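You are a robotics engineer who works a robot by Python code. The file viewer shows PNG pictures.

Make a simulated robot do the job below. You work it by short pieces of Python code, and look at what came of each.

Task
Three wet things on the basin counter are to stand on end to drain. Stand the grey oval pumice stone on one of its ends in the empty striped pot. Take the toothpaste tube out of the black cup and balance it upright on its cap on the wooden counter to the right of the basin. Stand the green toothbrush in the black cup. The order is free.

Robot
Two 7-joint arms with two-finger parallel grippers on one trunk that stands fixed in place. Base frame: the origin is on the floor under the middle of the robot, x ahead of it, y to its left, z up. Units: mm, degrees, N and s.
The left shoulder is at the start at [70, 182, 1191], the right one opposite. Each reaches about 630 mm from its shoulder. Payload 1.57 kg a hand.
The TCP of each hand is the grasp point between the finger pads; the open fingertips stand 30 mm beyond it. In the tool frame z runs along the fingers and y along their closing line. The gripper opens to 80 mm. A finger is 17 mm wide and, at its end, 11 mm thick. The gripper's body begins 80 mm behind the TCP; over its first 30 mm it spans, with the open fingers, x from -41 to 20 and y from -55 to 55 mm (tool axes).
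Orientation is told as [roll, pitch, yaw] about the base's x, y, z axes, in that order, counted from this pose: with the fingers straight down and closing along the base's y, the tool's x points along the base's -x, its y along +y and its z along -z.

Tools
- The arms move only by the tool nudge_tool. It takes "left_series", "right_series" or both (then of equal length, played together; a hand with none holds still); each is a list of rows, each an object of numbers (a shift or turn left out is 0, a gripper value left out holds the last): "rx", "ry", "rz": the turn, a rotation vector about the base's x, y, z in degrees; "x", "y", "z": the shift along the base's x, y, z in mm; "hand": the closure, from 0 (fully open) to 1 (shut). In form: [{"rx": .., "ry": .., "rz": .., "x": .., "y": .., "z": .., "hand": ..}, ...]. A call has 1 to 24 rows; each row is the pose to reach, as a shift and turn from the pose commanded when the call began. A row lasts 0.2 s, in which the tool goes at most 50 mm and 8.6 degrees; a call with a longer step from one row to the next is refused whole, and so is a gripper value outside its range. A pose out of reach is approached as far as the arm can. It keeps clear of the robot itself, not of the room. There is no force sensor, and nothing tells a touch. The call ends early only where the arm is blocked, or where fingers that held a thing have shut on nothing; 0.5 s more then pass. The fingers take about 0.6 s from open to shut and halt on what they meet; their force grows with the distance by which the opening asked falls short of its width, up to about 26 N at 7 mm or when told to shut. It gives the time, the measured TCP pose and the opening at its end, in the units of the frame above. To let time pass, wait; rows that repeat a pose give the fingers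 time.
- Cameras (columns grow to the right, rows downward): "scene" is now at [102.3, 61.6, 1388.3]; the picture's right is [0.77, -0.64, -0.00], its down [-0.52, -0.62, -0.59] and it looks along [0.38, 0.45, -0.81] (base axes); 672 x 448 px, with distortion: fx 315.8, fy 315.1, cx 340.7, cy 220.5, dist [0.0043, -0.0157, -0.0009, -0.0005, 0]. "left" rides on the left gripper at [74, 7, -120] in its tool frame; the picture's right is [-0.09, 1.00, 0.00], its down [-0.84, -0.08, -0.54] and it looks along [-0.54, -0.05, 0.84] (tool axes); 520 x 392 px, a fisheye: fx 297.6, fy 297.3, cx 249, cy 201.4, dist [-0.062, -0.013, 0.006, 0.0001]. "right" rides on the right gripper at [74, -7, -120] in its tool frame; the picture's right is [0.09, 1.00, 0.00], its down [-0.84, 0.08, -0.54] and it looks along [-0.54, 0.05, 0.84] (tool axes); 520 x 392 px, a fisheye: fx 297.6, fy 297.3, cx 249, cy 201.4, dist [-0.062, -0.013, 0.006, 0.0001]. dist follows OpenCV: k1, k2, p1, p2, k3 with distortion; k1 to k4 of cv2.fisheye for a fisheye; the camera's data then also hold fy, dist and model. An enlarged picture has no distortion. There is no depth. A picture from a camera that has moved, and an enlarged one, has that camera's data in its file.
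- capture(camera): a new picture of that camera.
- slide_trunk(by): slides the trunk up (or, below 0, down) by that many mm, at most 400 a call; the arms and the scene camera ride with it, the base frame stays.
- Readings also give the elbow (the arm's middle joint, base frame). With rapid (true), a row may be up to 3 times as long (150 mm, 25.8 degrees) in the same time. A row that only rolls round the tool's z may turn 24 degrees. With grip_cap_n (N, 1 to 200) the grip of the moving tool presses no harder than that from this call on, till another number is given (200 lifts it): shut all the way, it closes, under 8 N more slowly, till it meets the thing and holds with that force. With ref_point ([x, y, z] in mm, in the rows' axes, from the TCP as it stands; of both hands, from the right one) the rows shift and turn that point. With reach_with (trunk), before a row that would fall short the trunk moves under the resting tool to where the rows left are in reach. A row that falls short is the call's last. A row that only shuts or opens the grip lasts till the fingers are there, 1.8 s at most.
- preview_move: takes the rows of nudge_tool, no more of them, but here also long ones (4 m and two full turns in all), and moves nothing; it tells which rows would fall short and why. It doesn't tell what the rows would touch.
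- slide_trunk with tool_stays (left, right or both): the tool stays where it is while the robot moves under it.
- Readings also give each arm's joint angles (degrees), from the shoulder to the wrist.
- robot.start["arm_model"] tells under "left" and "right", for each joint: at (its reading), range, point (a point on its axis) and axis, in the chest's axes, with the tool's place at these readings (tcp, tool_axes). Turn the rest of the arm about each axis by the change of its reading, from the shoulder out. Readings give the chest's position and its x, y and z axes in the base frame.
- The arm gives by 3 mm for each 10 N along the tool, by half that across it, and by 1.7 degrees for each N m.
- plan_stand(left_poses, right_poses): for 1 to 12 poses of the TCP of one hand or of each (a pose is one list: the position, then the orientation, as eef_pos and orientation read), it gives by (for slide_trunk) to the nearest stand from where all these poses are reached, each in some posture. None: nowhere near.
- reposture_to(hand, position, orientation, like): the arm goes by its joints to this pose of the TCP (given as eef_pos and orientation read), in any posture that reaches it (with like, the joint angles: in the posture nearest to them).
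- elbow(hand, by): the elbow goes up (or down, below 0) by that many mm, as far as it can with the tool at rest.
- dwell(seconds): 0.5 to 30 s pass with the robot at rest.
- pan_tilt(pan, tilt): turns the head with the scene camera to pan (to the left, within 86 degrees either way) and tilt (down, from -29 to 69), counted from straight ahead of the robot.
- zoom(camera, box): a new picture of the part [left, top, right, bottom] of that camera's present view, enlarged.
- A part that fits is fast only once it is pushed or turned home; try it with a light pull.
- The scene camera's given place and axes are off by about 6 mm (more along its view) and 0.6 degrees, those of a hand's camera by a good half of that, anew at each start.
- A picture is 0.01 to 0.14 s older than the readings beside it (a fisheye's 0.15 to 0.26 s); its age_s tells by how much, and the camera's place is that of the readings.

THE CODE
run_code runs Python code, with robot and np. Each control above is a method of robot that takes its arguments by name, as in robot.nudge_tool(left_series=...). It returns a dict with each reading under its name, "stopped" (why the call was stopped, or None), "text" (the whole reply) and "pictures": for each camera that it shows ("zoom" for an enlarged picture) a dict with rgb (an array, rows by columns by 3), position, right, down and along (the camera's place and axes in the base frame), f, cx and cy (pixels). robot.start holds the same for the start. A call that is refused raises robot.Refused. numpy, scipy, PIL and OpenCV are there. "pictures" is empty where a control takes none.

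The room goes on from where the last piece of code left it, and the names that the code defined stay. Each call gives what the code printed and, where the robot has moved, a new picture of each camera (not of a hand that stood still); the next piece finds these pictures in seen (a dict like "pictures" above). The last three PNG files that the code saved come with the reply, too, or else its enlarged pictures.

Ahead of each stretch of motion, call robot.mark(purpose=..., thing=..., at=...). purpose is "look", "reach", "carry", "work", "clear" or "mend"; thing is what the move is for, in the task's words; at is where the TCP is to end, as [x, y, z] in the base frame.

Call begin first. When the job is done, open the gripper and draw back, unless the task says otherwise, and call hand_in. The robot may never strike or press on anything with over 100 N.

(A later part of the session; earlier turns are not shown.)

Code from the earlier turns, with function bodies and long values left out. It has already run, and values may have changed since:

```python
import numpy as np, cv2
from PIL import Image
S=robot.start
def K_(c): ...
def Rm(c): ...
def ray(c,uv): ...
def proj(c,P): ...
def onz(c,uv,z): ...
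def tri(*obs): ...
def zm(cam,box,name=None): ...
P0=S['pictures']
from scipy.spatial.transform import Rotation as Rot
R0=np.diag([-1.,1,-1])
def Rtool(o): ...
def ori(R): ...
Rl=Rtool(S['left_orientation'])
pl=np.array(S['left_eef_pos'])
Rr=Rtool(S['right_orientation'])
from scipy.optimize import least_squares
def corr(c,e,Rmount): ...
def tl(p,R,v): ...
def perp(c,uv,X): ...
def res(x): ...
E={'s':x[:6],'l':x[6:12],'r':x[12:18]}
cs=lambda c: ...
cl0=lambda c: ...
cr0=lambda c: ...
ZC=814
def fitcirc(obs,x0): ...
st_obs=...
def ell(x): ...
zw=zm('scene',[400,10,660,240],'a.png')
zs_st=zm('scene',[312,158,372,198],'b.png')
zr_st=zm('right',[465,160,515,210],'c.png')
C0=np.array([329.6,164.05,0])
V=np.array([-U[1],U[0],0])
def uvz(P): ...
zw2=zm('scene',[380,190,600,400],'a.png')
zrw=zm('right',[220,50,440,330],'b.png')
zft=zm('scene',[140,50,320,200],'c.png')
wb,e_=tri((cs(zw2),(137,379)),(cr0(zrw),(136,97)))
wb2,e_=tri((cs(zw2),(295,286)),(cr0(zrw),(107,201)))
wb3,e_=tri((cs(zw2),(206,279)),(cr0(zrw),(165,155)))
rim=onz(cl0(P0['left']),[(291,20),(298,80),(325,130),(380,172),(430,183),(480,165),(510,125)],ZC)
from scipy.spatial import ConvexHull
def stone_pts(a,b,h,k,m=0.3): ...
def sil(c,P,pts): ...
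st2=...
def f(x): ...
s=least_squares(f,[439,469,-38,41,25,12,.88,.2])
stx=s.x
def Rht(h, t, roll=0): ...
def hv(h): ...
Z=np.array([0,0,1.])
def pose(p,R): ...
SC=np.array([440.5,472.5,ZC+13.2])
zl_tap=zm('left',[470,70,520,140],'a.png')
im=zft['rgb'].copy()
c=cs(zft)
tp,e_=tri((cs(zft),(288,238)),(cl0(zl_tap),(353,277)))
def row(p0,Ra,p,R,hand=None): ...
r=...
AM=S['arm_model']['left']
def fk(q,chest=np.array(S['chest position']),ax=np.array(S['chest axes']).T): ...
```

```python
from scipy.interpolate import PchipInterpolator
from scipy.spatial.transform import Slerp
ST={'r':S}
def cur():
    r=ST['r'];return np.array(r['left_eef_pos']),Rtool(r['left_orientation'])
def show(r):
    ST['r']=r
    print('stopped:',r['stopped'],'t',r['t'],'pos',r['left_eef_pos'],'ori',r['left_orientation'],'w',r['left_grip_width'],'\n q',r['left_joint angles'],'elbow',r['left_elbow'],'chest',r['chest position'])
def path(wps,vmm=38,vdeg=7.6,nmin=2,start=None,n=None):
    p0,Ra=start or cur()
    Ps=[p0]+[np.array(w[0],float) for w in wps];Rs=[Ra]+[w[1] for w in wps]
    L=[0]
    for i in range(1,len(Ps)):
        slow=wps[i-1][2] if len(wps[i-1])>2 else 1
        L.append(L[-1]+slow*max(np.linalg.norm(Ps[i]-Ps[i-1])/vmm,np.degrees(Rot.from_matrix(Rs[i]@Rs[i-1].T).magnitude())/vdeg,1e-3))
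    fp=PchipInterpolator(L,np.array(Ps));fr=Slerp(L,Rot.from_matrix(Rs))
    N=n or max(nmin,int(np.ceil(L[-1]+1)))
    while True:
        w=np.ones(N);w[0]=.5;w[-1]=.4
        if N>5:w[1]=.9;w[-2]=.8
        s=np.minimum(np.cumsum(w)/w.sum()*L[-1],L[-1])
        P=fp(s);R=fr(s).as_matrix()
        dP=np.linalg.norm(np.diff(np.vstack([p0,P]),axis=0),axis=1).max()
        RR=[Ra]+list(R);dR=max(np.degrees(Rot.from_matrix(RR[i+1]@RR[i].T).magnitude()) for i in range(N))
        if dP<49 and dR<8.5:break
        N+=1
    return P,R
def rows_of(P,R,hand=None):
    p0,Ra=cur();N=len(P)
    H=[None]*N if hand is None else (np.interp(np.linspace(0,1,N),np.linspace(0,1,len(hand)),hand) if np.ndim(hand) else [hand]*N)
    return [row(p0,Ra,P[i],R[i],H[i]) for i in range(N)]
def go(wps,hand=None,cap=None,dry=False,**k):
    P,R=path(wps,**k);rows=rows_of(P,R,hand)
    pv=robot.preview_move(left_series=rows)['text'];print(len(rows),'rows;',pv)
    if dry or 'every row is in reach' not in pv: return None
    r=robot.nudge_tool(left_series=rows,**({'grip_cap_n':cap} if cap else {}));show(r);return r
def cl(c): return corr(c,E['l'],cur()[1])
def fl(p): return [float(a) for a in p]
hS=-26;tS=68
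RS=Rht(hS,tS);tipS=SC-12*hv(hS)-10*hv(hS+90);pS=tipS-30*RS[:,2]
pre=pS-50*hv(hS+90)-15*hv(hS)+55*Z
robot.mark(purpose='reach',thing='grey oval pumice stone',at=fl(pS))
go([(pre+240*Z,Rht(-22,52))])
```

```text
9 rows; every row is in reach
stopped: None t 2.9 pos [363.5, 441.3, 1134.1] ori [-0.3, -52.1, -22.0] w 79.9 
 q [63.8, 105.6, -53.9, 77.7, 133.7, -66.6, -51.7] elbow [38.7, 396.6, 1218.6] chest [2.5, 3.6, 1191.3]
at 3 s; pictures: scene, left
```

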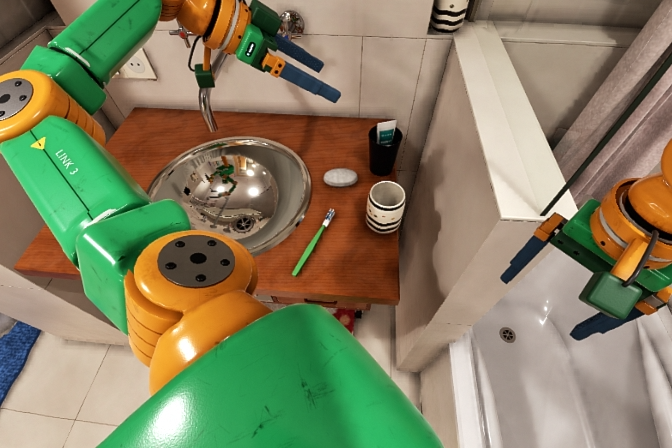

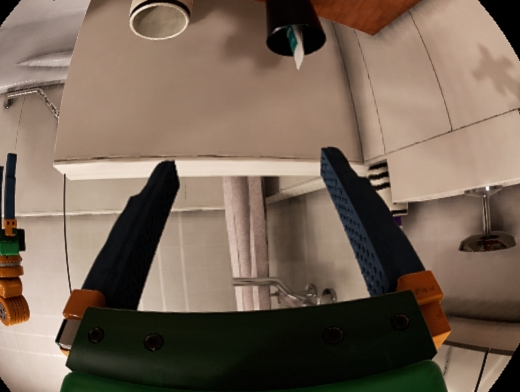

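```python
zl_tube=cl(zm('left',[255,0,335,80],'a.png'))
zs_st2=cs(zm('scene',[312,158,372,198],'b.png'))
zs_w=cs(zm('scene',[140,0,350,140],'c.png'))
p,R=cur();print('wrist',p-210*R[:,2])
print(proj(zl_tube,[[527,449,958],[567.2,428.9,958.5]]))
```

```text
wrist [ 210.27  504.39 1263.1 ]
[[277.16 384.35]
 [241.6  483.51]]
at 3 s; pictures: a.png, b.png, c.png
```

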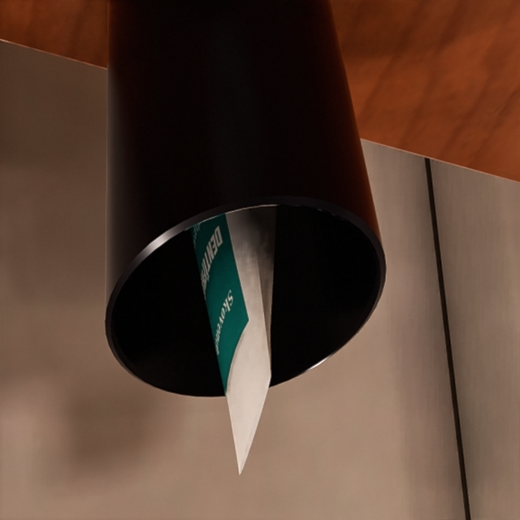

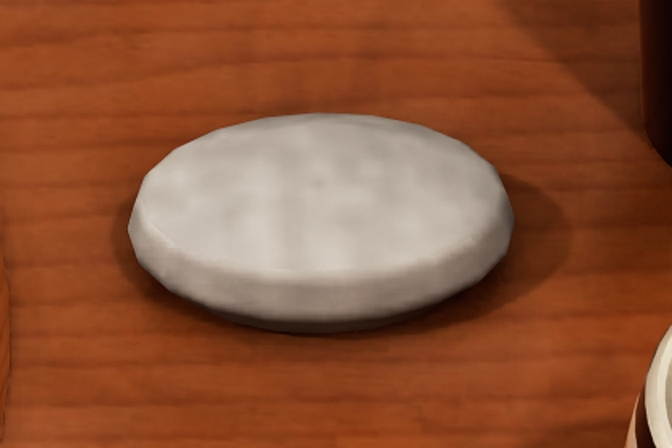

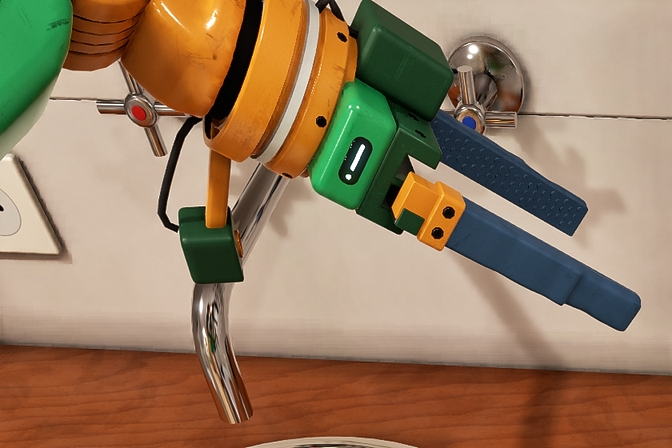

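```python
show(robot.slide_trunk(by=-240))
print(ST['r']['right_eef_pos'],ST['r']['chest axes'])
```

```text
stopped: None t 6.8 pos [364.4, 442.5, 894.2] ori [-0.3, -52.1, -22.0] w 79.9 
 q [62.4, 105.6, -52.8, 77.4, 134.2, -66.5, -51.9] elbow [39.4, 395.9, 984.8] chest [1.2, 2.2, 951.9]
[369.9, 11.7, 816.4] [[1.0, 0.0, -0.002], [0.0, 1.0, -0.0023], [0.002, 0.0023, 1.0]]
at 7 s; pictures: scene, right, left
```

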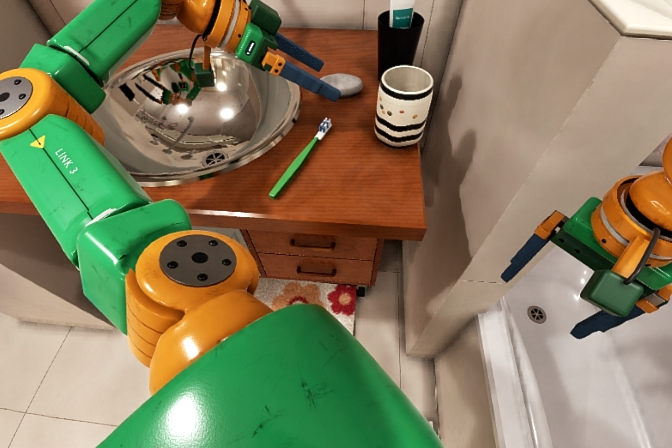

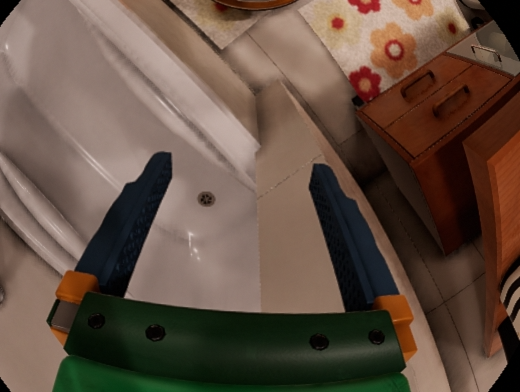

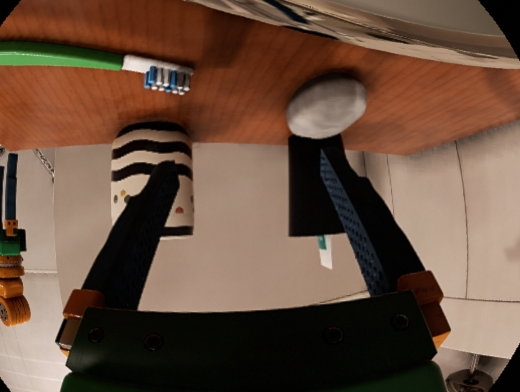

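```python
zl_st=cl(zm('left',[275,55,380,160],'a.png'))
zl_tube2=cl(zm('left',[280,205,355,280],'b.png'))
zl_br2=cl(zm('left',[60,10,210,130],'c.png'))
PL2=cl(seen['left']);PS2=cs(seen['scene'])
def stoneP(x): return stone_pts(*x[3:7],m=x[7])@Rot.from_euler('z',x[2],degrees=True).as_matrix().T+[x[0],x[1],ZC+x[5]]
def overlay(c,P,name=None,im=None,col=(255,0,255)):
    im=c['rgb'].copy() if im is None else im
    uv=proj(c,P);H=ConvexHull(uv);cv2.polylines(im,[np.round(uv[H.vertices]).astype(np.int32)],True,col,1)
    if name:Image.fromarray(im).save(name)
    return im
overlay(zl_st,stoneP(stx),'a.png');
print(proj(zl_tube2,[[527,449,958],[567.2,428.9,958.5]]),proj(zl_br2,[323.55,388.94,823.72]))
```

```text
[[344.3  434.22]
 [264.52 399.72]] [294.01 323.71]
at 7 s; pictures: b.png, c.png, a.png
```

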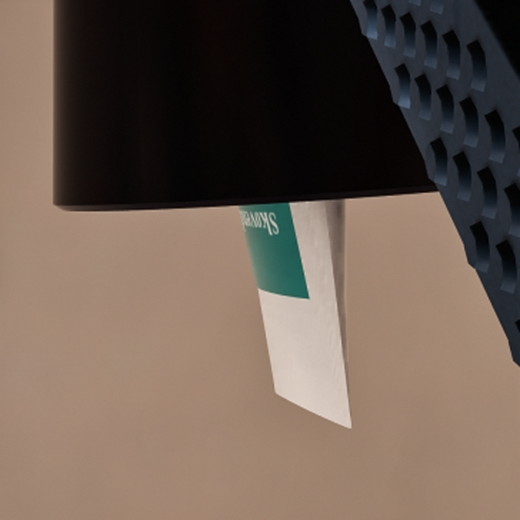

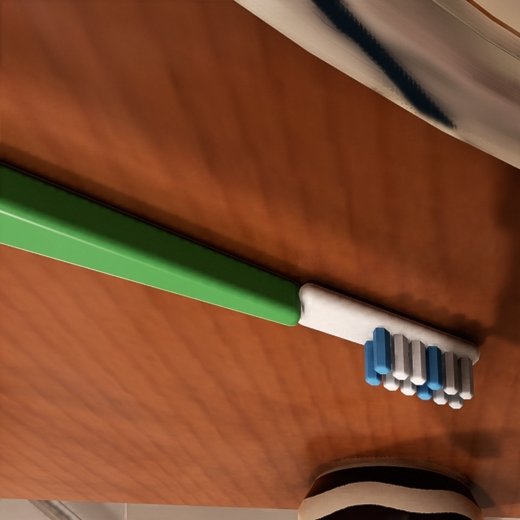

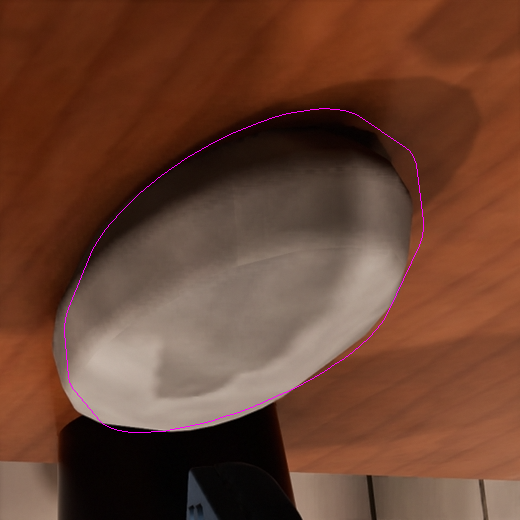

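```python
st3=[(zs_st2,st2[0][1]+[(145,174),(128,228),(135,257)]),st2[1],st2[2],
(zl_st,[(55,315),(54,355),(64,393),(77,413),(115,426),(170,431),(225,421),(272,403),(330,366),(378,323),(402,285),(411,240),(412,200),(400,170),(378,140),(340,126),(285,124),(225,141),(160,180),(100,238)])]
def stone_pts(a,b,h,k,m=0.3):
    t=np.linspace(0,2*np.pi,72,endpoint=False);L=[]
    for s,z in((k*.75,-1),(k,-m),(1,0),(k,m),(k*.75,1)): L.append(np.c_[a*s*np.cos(t),b*s*np.sin(t),np.full(72,z*h)])
    return np.vstack(L)
def f(x): return np.r_[np.concatenate([sil(c,stoneP(x),p) for c,p in st3]),(x[7]-.8)*2]
s=least_squares(f,[439,469,-38,41,25,12,.9,.8]);print(s.x,np.abs(s.fun).max(),s.fun.std());stx=s.x
overlay(zl_st,stoneP(stx),'a.png');overlay(zs_st2,stoneP(stx),'b.png');
```

```text
[439.74 471.41 -39.7   42.91  25.59  14.65   0.93   0.62] 1.6878453729543865 0.6537237238262935
at 7 s; pictures: a.png, b.png
```

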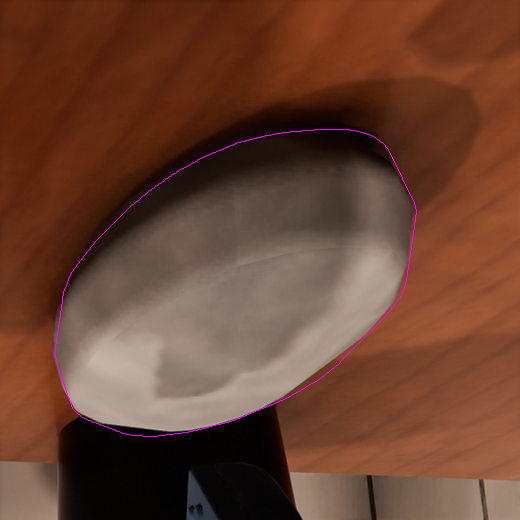

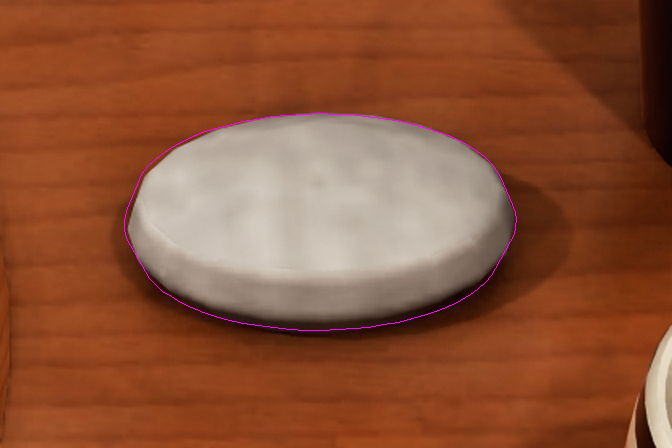

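```python
SC=np.array([stx[0],stx[1],ZC+14])
tipS=SC-9*hv(hS)-9*hv(hS+90);pS=tipS-30*RS[:,2]
R1=Rht(-21,63);p1=SC-30*hv(hS)-13*hv(hS+90)+26*Z-30*R1[:,2]
def finger_pts(w):
    return np.array([(x,s*(w/2+y),z) for s in(-1,1) for x in(-8.5,0,8.5) for z in np.arange(-60,31,5) for y in(0,5,11 if z>0 else 17)])
H=ConvexHull(stoneP(stx)).equations
P,R=path([(p1,R1),(pS,RS,2)],vmm=25,n=20)
for p,r in zip(P[::2].tolist()+[P[-1]],list(R[::2])+[R[-1]]):
    F=finger_pts(80)@r.T+p;w=p-210*r[:,2]
    print(round((F@H[:,:3].T+H[:,3]).max(1).min(),1),round(F[:,2].min()-ZC,1),w,round(np.hypot(*(w-tp)[:2])),'cam',tl(p,r,(97,7,-128)))
go([(p1,R1),(pS,RS,2)],vmm=25,dry=True)
```

```text
26.8 53.3 [ 210.83  509.62 1019.33] 117 cam [219.5  513.26 892.47]
21.5 47.4 [ 209.67  524.56 1004.6 ] 103 cam [223.8  526.19 878.19]
17.3 41.5 [208.66 538.05 989.13] 90 cam [228.52 537.62 863.48]
14.9 36.0 [207.88 547.06 973.79] 82 cam [233.43 544.6  849.2 ]
10.9 30.8 [208.53 550.5  960.4 ] 78 cam [238.64 546.26 836.88]
8.0 25.4 [212.35 553.89 951.54] 74 cam [244.22 548.36 828.51]
6.2 20.2 [216.16 557.12 942.9 ] 70 cam [249.75 550.26 820.4 ]
4.9 15.3 [219.94 560.06 934.51] 66 cam [255.22 551.86 812.57]
5.1 10.7 [223.67 562.61 926.42] 63 cam [260.62 553.04 805.07]
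4.2 6.9 [226.97 564.47 919.42] 60 cam [265.39 553.64 798.64]
4.2 6.1 [227.7  564.82 917.91] 60 cam [266.44 553.71 797.25]
6 rows; every row is in reach
at 7 s; pictures: scene
```

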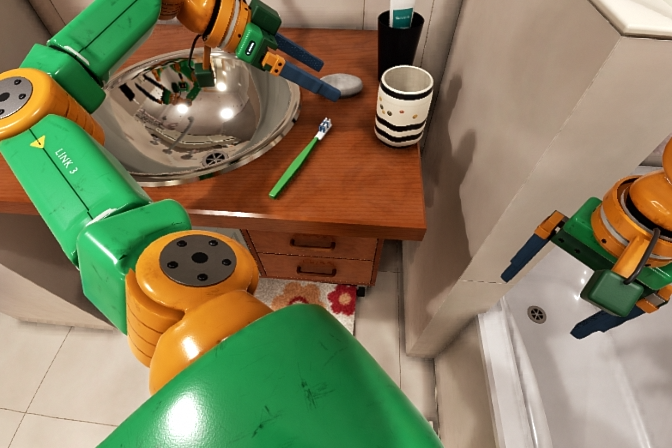

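```python
go([(p1,R1),(pS,RS,2)],vmm=20)
print(pS)
a=cl(zm('left',[160,90,360,240]));overlay(a,stoneP(stx),'a.png')
b=cs(zm('scene',[270,40,390,120]));overlay(b,stoneP(stx),'b.png');
```

```text
8 rows; every row is in reach
stopped: None t 8.9 pos [400.6, 479.3, 837.2] ori [0.4, -68.1, -26.2] w 79.9 
 q [62.6, 86.3, -71.7, 39.6, 165.0, -71.6, -90.7] elbow [107.5, 394.8, 941.1] chest [1.5, 2.4, 951.9]
[402.7  479.46 839.24]
at 9 s; pictures: scene, left, a.png, b.png
```

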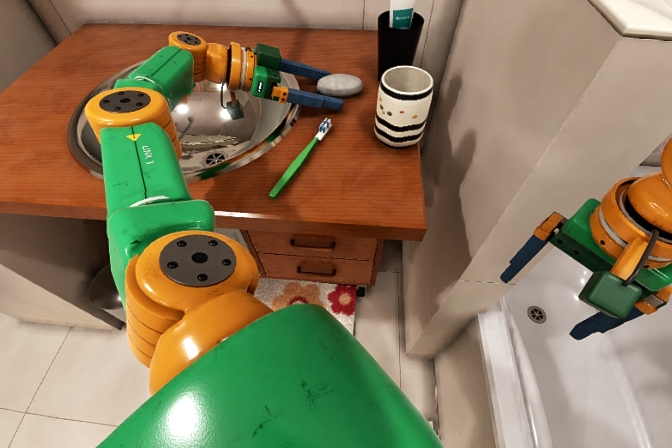

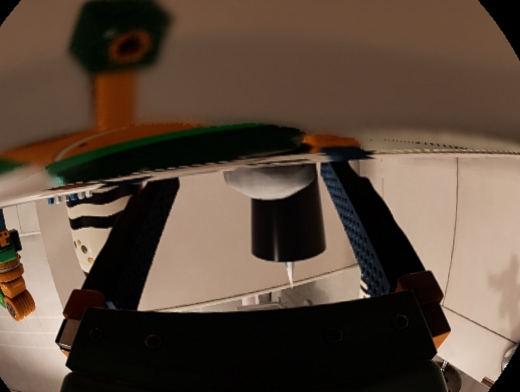

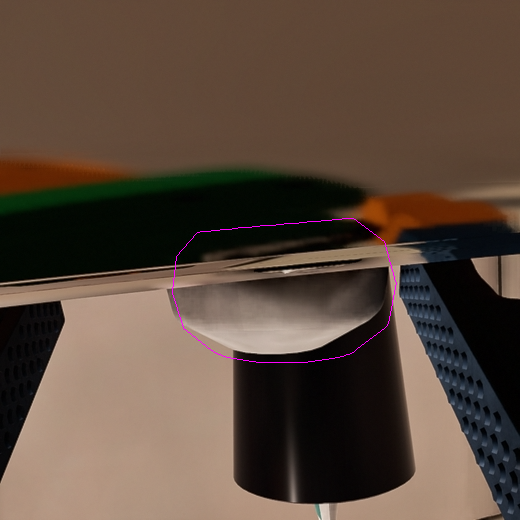

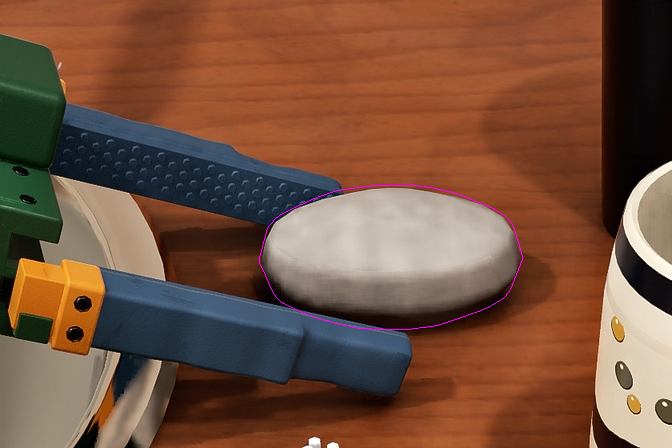

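```python
show(robot.nudge_tool(left_series=[{'hand':1.0}],grip_cap_n=9))
a=cl(zm('left',[160,90,360,240]));overlay(a,stoneP(stx),'a.png')
b=cs(zm('scene',[270,40,390,120]));overlay(b,stoneP(stx),'b.png');
```

```text
stopped: None t 11.6 pos [400.6, 479.3, 837.4] ori [0.1, -68.3, -25.9] w 49.0 
 q [62.5, 85.8, -71.4, 38.5, 165.1, -72.2, -90.8] elbow [104.2, 397.6, 941.0] chest [1.3, 2.2, 951.9]
at 12 s; pictures: scene, left, a.png, b.png
```

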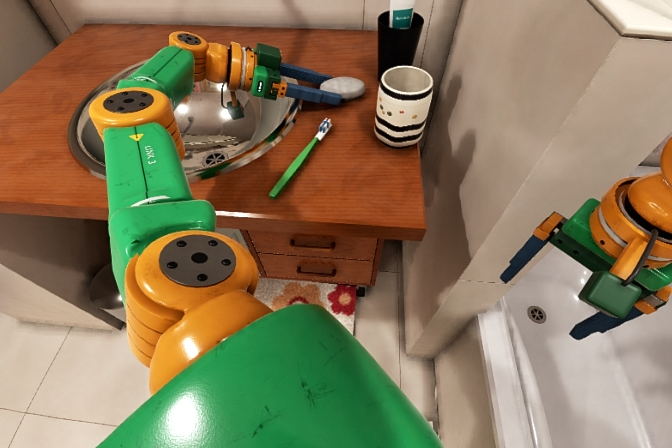

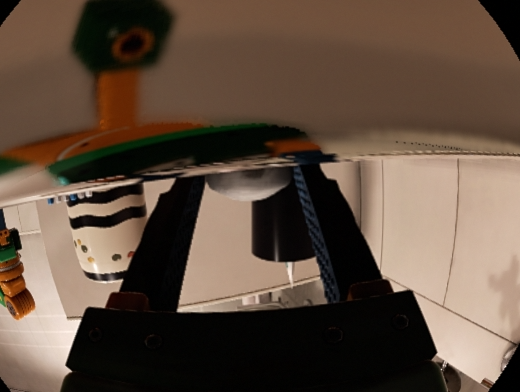

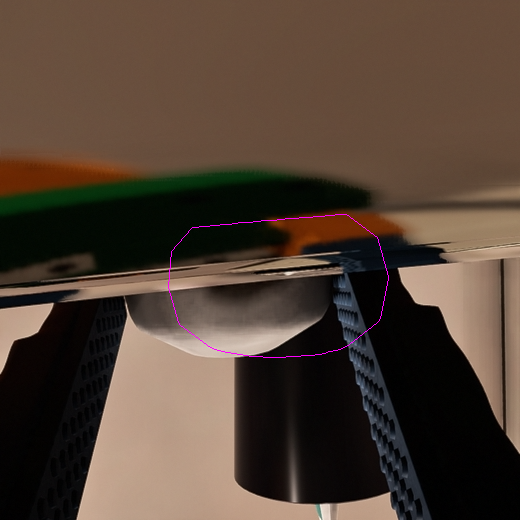

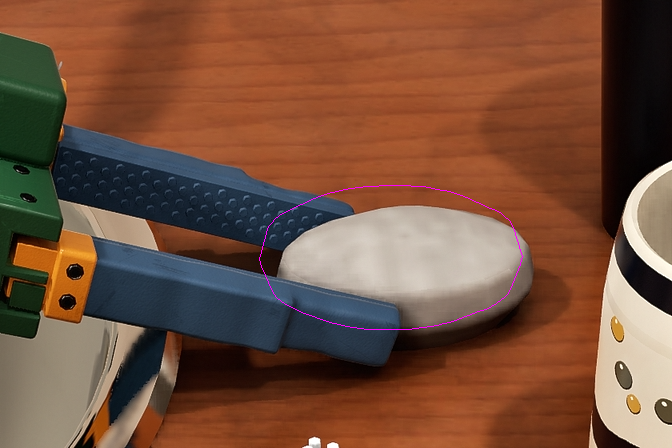

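```python
POT=np.array([430.2,314.2,914.3])
robot.mark(purpose='carry',thing='grey oval pumice stone',at=[438.,305.,948.])
p,R=cur();tip=p+30*R[:,2]
Ra_=Rht(-24,66);Rb_=Rht(-25,56)
wa=tip+18*Z-12*hv(hS+90)-30*Ra_[:,2];wb_=tip+38*Z-58*hv(hS+90)-8*hv(hS)-30*Rb_[:,2]
for q,r in((wa,Ra_),(wb_,Rb_)):
    w=q-210*r[:,2];cam=tl(q,r,(97,7,-128));print(q,w,np.hypot(*(w-tp)[:2]),cam,np.hypot(cam[0]-213,cam[1]-619), 'stone end to pot',np.hypot(*(q+30*r[:,2]+58*hv(-30)-POT)[:2]))
r=go([(wa,Ra_,1.5),(wb_,Rb_)],vmm=20)
if r and not r['stopped'] and r['left_grip_width']>42: show(robot.slide_trunk(by=175))
```

```text
[395.4  467.53 856.51] [220.14 545.56 941.92] 80.13874530710022 [255.38 537.54 819.96] 91.82779177316395 stone end to pot 120.20240742388951
[370.54 429.06 881.08] [212.75 502.64 998.51] 123.69123619815227 [228.16 503.17 872.24] 116.81426667455645 stone end to pot 76.48075627377108
6 rows; every row is in reach
stopped: None t 13.9 pos [371.4, 428.5, 884.1] ori [-0.2, -55.9, -24.8] w 49.0 
 q [56.7, 107.1, -56.2, 79.5, 145.6, -59.6, -61.6] elbow [40.4, 395.6, 987.5] chest [1.9, 2.4, 952.1]
stopped: None t 16.6 pos [371.9, 429.1, 1057.1] ori [-0.3, -55.8, -24.7] w 49.0 
 q [57.6, 107.1, -57.2, 79.7, 145.5, -59.4, -61.7] elbow [40.9, 395.3, 1161.6] chest [2.8, 3.2, 1128.7]
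at 17 s; pictures: scene, right, left
```

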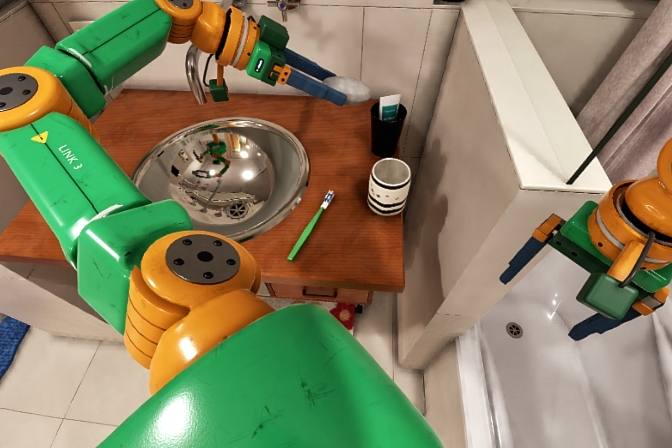

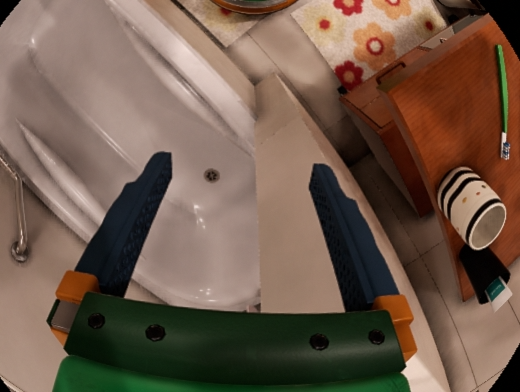

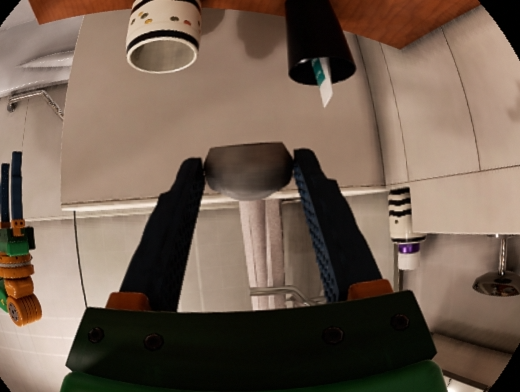

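```python
h1=cl(zm('left',[185,110,315,240],'a.png'))
h2=cs(zm('scene',[305,60,390,117],'b.png'))
h3=cl(zm('left',[110,0,215,95],'c.png'))
pH,RH=cur()
```

```text
at 17 s; pictures: a.png, b.png, c.png
```

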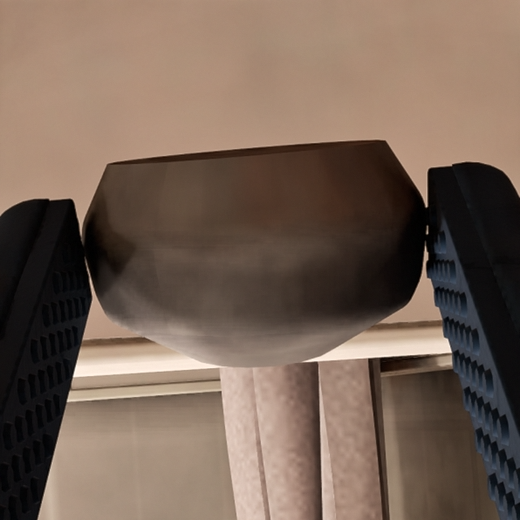

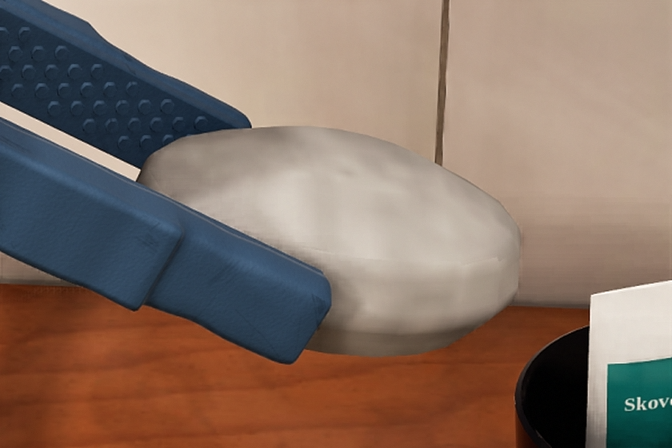

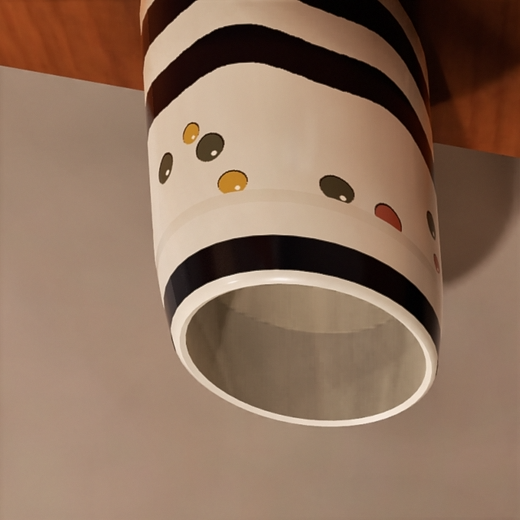

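```python
def shape(s):
    a,b,k0,z1,z2,k2,z3,k3,z4,k4=s
    t=np.linspace(0,2*np.pi,48,endpoint=False)
    return np.vstack([np.c_[a*k*np.cos(t),b*k*np.sin(t),np.full(48,z-12.)] for k,z in((k0,0),(1,z1),(k2,z2),(k3,z3),(k4,z4))])
inh=[(h1,[(107,164),(180,153),(280,145),(385,140),(405,172),(422,200),(424,250),(410,302),(365,330),(318,357),(260,367),(205,361),(150,339),(108,317),(90,285),(84,240),(92,205)]),
(h2,[(140,175),(158,151),(190,136),(260,127),(320,127),(380,140),(440,166),(490,197),(517,228),(518,285),(490,318),(450,345),(410,354),(360,355),(310,350)])]
def TS(x): return x[3:6],Rot.from_euler('xyz',x[6:9],degrees=True).as_matrix()
sh0=np.array([42,25,.85,9,19,.95,24,.7,27,.35])
def f(x):
    B=shape(x[9:]);A=B@Rot.from_euler('z',x[2],degrees=True).as_matrix().T+[x[0],x[1],ZC+12]
    c_,R_=TS(x);Bh=B@R_.T+c_
    return np.r_[np.concatenate([sil(c,A,p)*.5 for c,p in st3]+[sil(c,Bh,p) for c,p in inh]),(x[9:]-sh0)/sh0*1]
tipH=pH+30*RH[:,2]
s=least_squares(f,np.r_[439.7,471.4,-39.7,tipH+14*hv(-25)-3*Z,0,12,-32,sh0]);xs=s.x;print(xs,np.abs(s.fun).max())
c_,R_=TS(xs);B=shape(xs[9:])
cS_t=RH.T@(c_-pH);RS_t=RH.T@R_;print('in tool',cS_t,'\n',RS_t)
overlay(h1,B@R_.T+c_,'a.png');overlay(h2,B@R_.T+c_,'b.png')
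P=onz(h3,[(171,330),(215,281),(280,270),(380,297),(438,365),(410,412),(335,427),(230,400)],914.1)
print(least_squares(lambda x:np.hypot(P[:,0]-x[0],P[:,1]-x[1])-x[2],[430,314,35]).x)
```

```text
[ 439.93  471.89  -39.61  403.76  413.18 1036.2    -3.82   12.61  -33.82
   42.75   26.34    0.76   11.14   23.44    0.92   27.58    0.71   32.19
    0.41] 1.022774348014543
in tool [-2.73 -0.93 41.2 ] 
 [[-0.36 -0.03 -0.93]
 [-0.15  0.99  0.03]
 [ 0.92  0.15 -0.36]]
[427.98 318.13  35.5 ]
at 17 s; pictures: a.png, b.png
```

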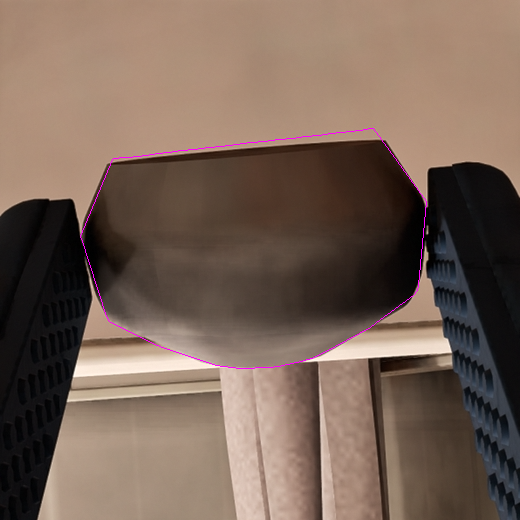

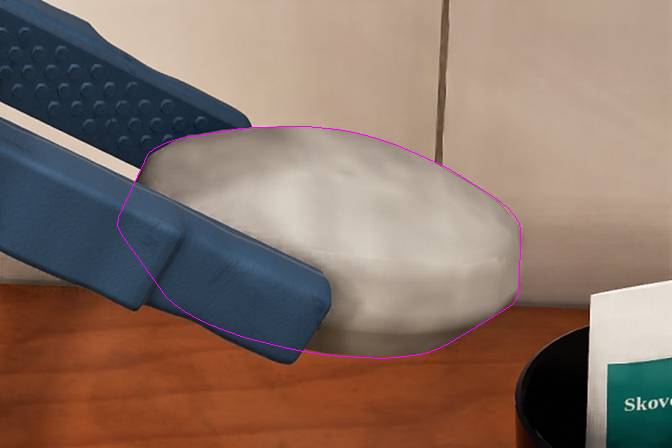

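```python
cmid=cS_t+RS_t@np.array([0,0,3.])
def stone_pose(h,c):
    x=-Z;z=hv(h);Rw=np.array([x,np.cross(z,x),z]).T;R=Rw@RS_t.T
    return np.array(c)-R@cmid,R
def shoulder(): return np.array(ST['r']['chest position'])+[67.4,179.7,.3]
for h in(-35,-45,-55,-65,-75,-85):
    p,R=stone_pose(h,[430,314.5,978]);w=p-210*R[:,2]
    print(h,p,ori(R),w,uvz(w),np.linalg.norm(w-shoulder()),robot.preview_move(left_series=[row(*cur(),p,R)])['text'][:60])
```

```text
-35 [ 434.6   304.76 1017.05] [  9.24  21.16 -33.34] [ 478.57  235.46 1210.34] [ 155.64  -55.41 1210.34] 419.69754128629705 every row is in reach
-45 [ 432.84  304.11 1017.05] [  9.24  21.16 -43.34] [ 464.11  228.23 1210.34] [ 140.31  -50.24 1210.34] 404.76539543046437 every row is in reach
-55 [ 430.99  303.78 1017.05] [  9.24  21.16 -53.34] [ 448.61  223.62 1210.34] [ 126.12  -42.49 1210.34] 389.1891324649289 every row is in reach
-65 [ 429.11  303.77 1017.05] [  9.24  21.16 -63.34] [ 432.55  221.77 1210.34] [ 113.49  -32.39 1210.34] 373.39155446624716 every row is in reach
-75 [ 427.26  304.09 1017.05] [  9.24  21.16 -73.34] [ 416.4   222.73 1210.34] [ 102.8   -20.26 1210.34] 357.8551124399188 every row is in reach
-85 [ 425.5   304.72 1017.05] [  9.24  21.16 -83.34] [ 400.68  226.49 1210.34] [  94.39   -6.45 1210.34] 343.11873142587535 every row is in reach
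at 17 s; pictures: scene
```

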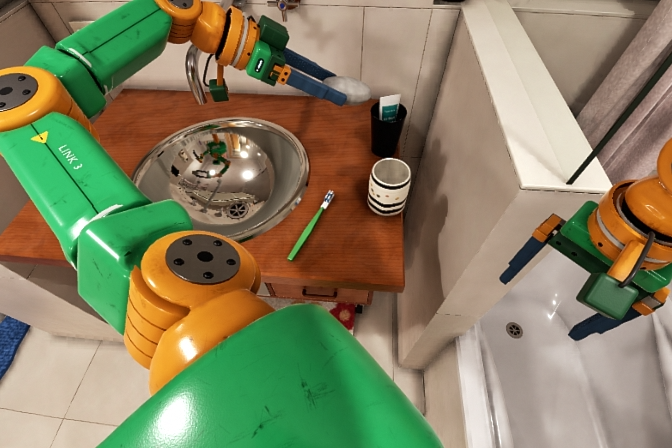

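```python
hI=-48
p,R=stone_pose(hI,[429.8,315,975])
go([(p,R)],vmm=30,vdeg=6.5)
i1=cl(zm('left',[170,110,330,290],'a.png'))
i2=cs(zm('scene',[340,105,450,220],'b.png'))
i3=corr(zm('right',[450,170,520,270],'c.png'),E['r'],Rr)
```

```text
14 rows; every row is in reach
stopped: None t 20.4 pos [432.2, 303.4, 1015.0] ori [9.2, 21.2, -46.9] w 49.0 
 q [102.2, 31.1, -89.7, 52.2, 75.0, -115.7, -33.2] elbow [265.6, 275.4, 1167.1] chest [3.8, 0.9, 1124.9]
at 20 s; pictures: scene, left, a.png, b.png, c.png
```

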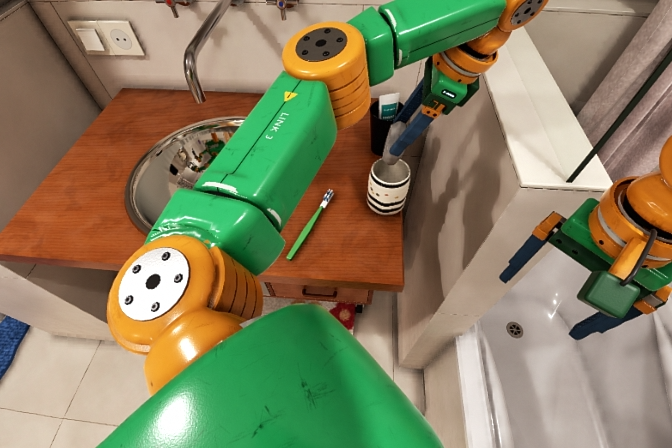

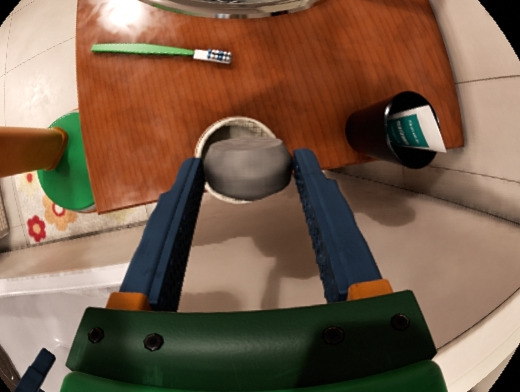

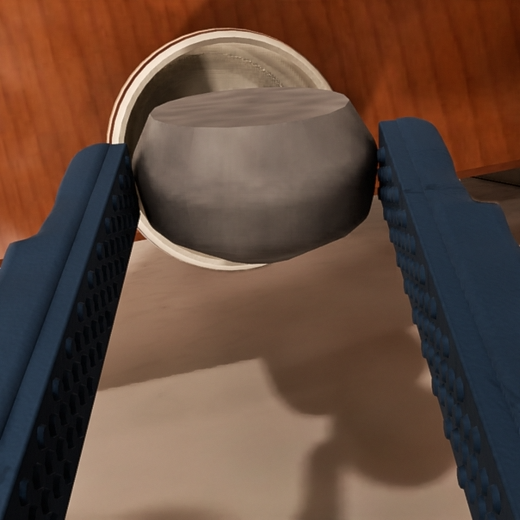

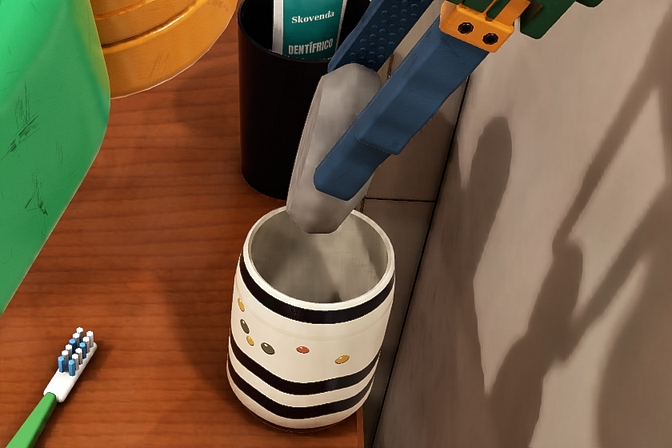

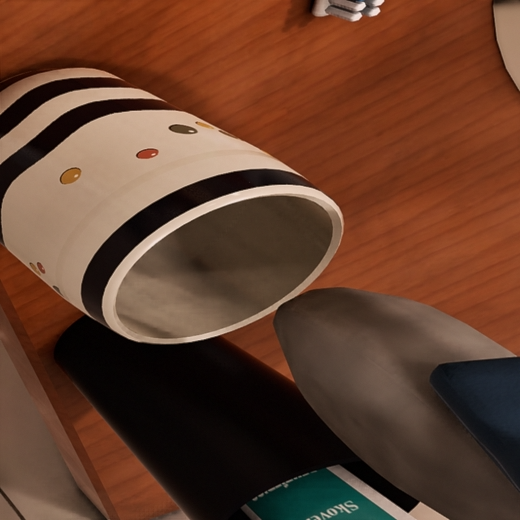

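```python
inh2=[(i1,[(150,112),(175,99),(230,89),(290,87),(335,92),(349,99),(375,142),(378,170),(368,212),(330,240),(295,256),(255,264),(210,258),(165,237),(143,213),(133,160)]),
(i2,[(322,75),(352,63),(374,71),(309,120),(296,165),(287,205),(294,222),(306,233),(334,232),(355,208),(372,180),(380,90)]),
(i3,[(275,312),(290,298),(310,290),(345,288),(400,296),(450,315),(500,345),(277,340),(296,390),(335,432),(375,470),(415,499)])]
def f(x):
    Rw=Rot.from_rotvec(x[3:],degrees=True).as_matrix()@cur()[1]@RS_t
    return np.concatenate([sil(c,B@Rw.T+x[:3],p) for c,p in inh2])
p,R=cur();s=least_squares(f,np.r_[p+R@cS_t,0,0,0]);print(s.x,p+R@cS_t,np.abs(s.fun).max())
Rw=Rot.from_rotvec(s.x[3:],degrees=True).as_matrix()@R@RS_t;cw=s.x[:3];print(Rw,'mid',cw+3*Rw[:,2])
rims=[(i1,[(124,143),(131,103),(155,70),(190,49),(230,42),(270,50),(300,68),(317,87)]),(i2,[(251,245),(270,218),(320,304),(388,258),(275,288),(365,293)]),(i3,[(116,305),(170,339),(335,228),(285,195),(200,217),(255,312)])]
print('rim',fitcirc(rims,[430,314,914,32]))
for c,pts in rims:
    P=onz(c,pts,913.5);print(least_squares(lambda x:np.hypot(P[:,0]-x[0],P[:,1]-x[1])-32,[430,314]).x)
t=np.linspace(0,6.283,60);circ=np.c_[430.2+32*np.cos(t),314.2+32*np.sin(t),np.full(60,914)]
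for (c,_),n in zip(inh2,'abc'): overlay(c,circ,n+'.png',im=overlay(c,B@Rw.T+cw),col=(0,255,0))
```

```text
[427.01 316.29 976.62   5.79   1.56  -0.8 ] [427.99 316.19 975.96] 2.571771332007329
[[-0.03  0.76  0.65]
 [ 0.1   0.65 -0.75]
 [-0.99  0.04 -0.09]] mid [428.96 314.03 976.34]
rim (array([429.46, 314.24, 915.5 ,  31.87]), np.float64(1.1406851768994457))
[429.24 314.69]
[430.88 315.03]
[431.25 317.38]
at 20 s; pictures: a.png, b.png, c.png
```

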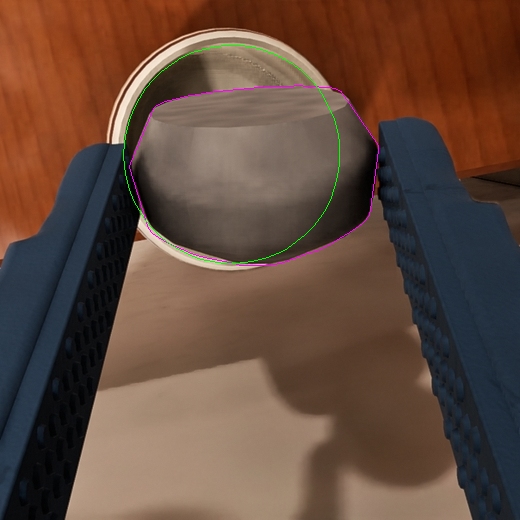

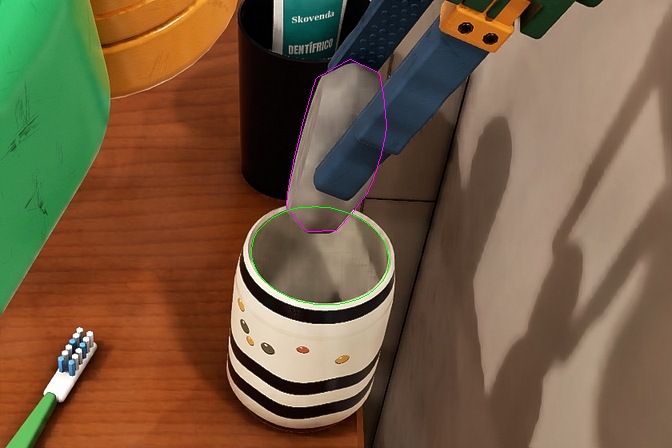

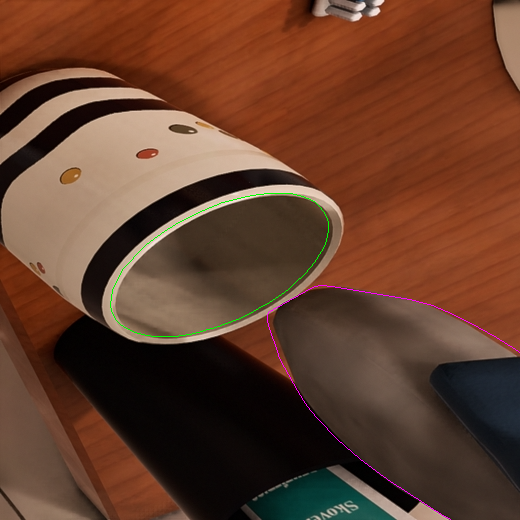

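```python
p,R=cur();RS_t=R.T@Rw;cS_t=R.T@(cw-p);cmid=cS_t+RS_t@np.array([0,0,3.])
Ft=np.array([(x,s*(24.5+y),z) for s in(-1,1) for x in(-8.5,0,8.5) for y,z in((0,30),(5,30),(8,29.3),(10.5,27),(12,22))])
pp,Rp=stone_pose(-49,[429.6,314.4,950]);F=Ft@Rp.T+pp;rr=np.hypot(F[:,0]-429.6,F[:,1]-314.4)
dz=F[rr>29.5,2].min()-917.0;print(dz,ori(Rp))
pI=pp-dz*Z;print(pI,'stone lower end',950-dz-42.7)
go([(pp+3*Z,Rp),(pI,Rp,1.3)],vmm=14,vdeg=3)
i1=cl(zm('left',[170,90,330,250],'a.png'))
i2=cs(zm('scene',[345,135,445,220],'b.png'))
i3=corr(zm('right',[450,170,520,270],'c.png'),E['r'],Rr)
```

```text
38.85631061870322 [  6.28  15.87 -47.48]
[431.8  307.75 950.76] stone lower end 868.4436893812967
7 rows; every row is in reach
stopped: None t 22.2 pos [430.9, 308.2, 948.9] ori [6.4, 15.9, -47.2] w 48.7 
 q [95.1, 38.7, -92.4, 60.2, 79.9, -103.8, -28.6] elbow [254.5, 302.7, 1140.3] chest [4.1, 1.2, 1125.4]
at 22 s; pictures: scene, left, a.png, b.png, c.png
```

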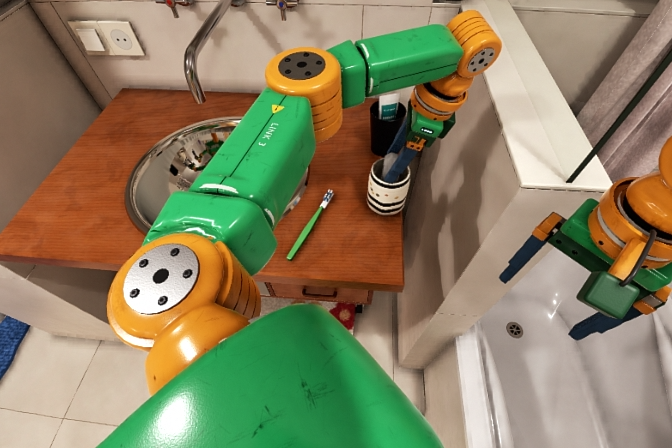

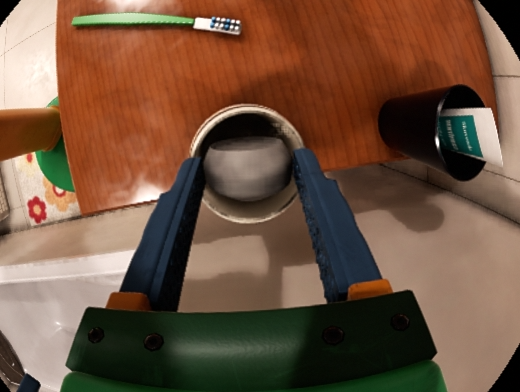

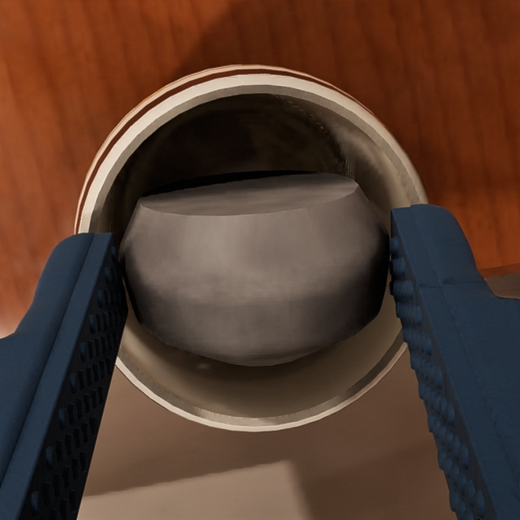

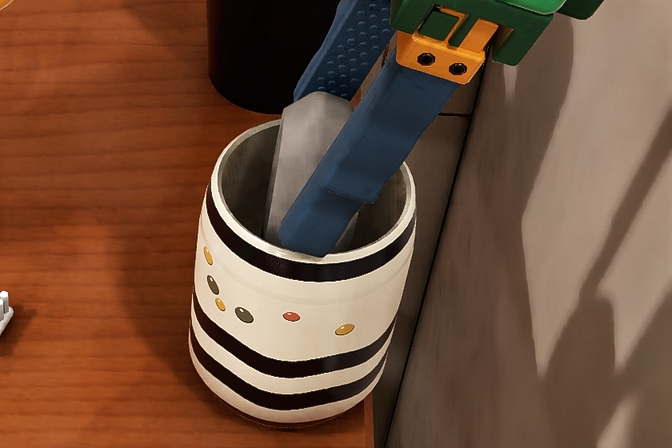

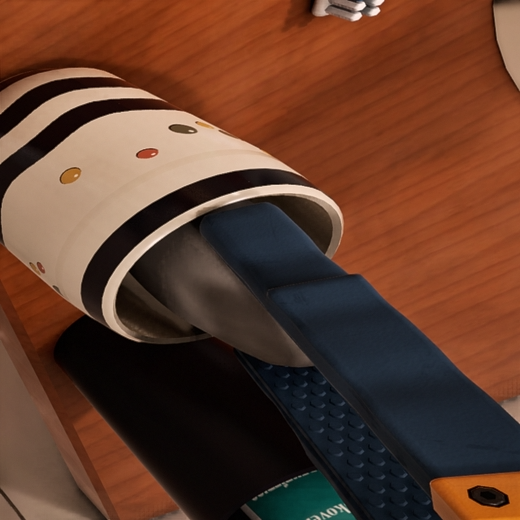

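```python
robot.mark(purpose='clear',thing='grey oval pumice stone',at=fl(cur()[0]+45*Z))
show(robot.nudge_tool(left_series=[{'hand':0.31,'z':1.2},{'hand':0.31,'z':2.5}]))
i1=cl(zm('left',[170,90,330,250],'a.png'))
```

```text
stopped: None t 23.2 pos [431.0, 309.5, 952.7] ori [6.2, 15.9, -47.4] w 54.8 
 q [95.5, 38.7, -92.3, 59.8, 79.9, -104.2, -29.1] elbow [254.9, 301.7, 1144.4] chest [4.1, 1.1, 1125.4]
at 23 s; pictures: scene, left, a.png
```

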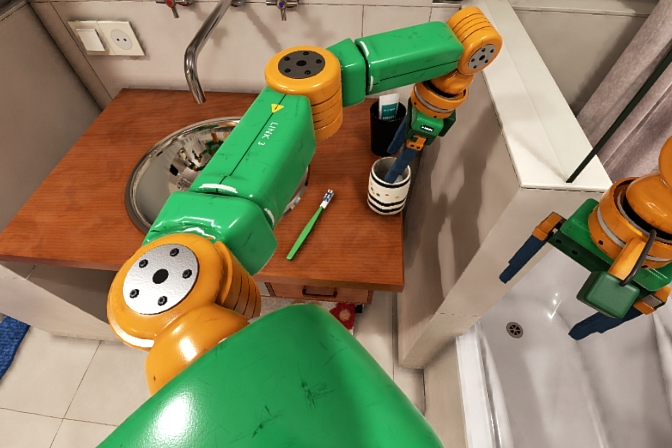

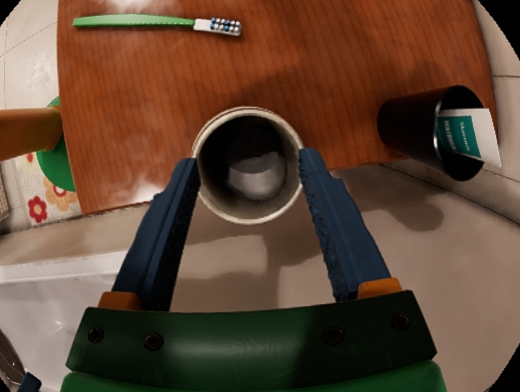

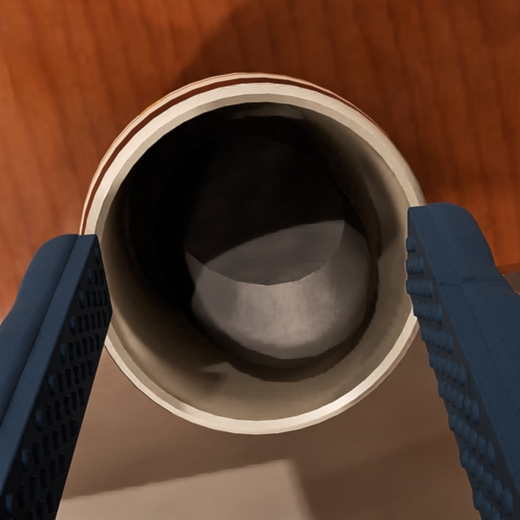

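```python
def bright(c,g=.45): return (255*(c['rgb']/255.)**g).astype(np.uint8)
j1=cl(zm('left',[200,115,300,215]));Image.fromarray(bright(j1)).save('a.png')
zl_cup3=cl(zm('left',[375,75,510,195]));Image.fromarray(bright(zl_cup3,.6)).save('b.png')
zl_br3=cl(zm('left',[65,0,250,60],'c.png'))
```

```text
at 23 s; pictures: a.png, b.png, c.png
```

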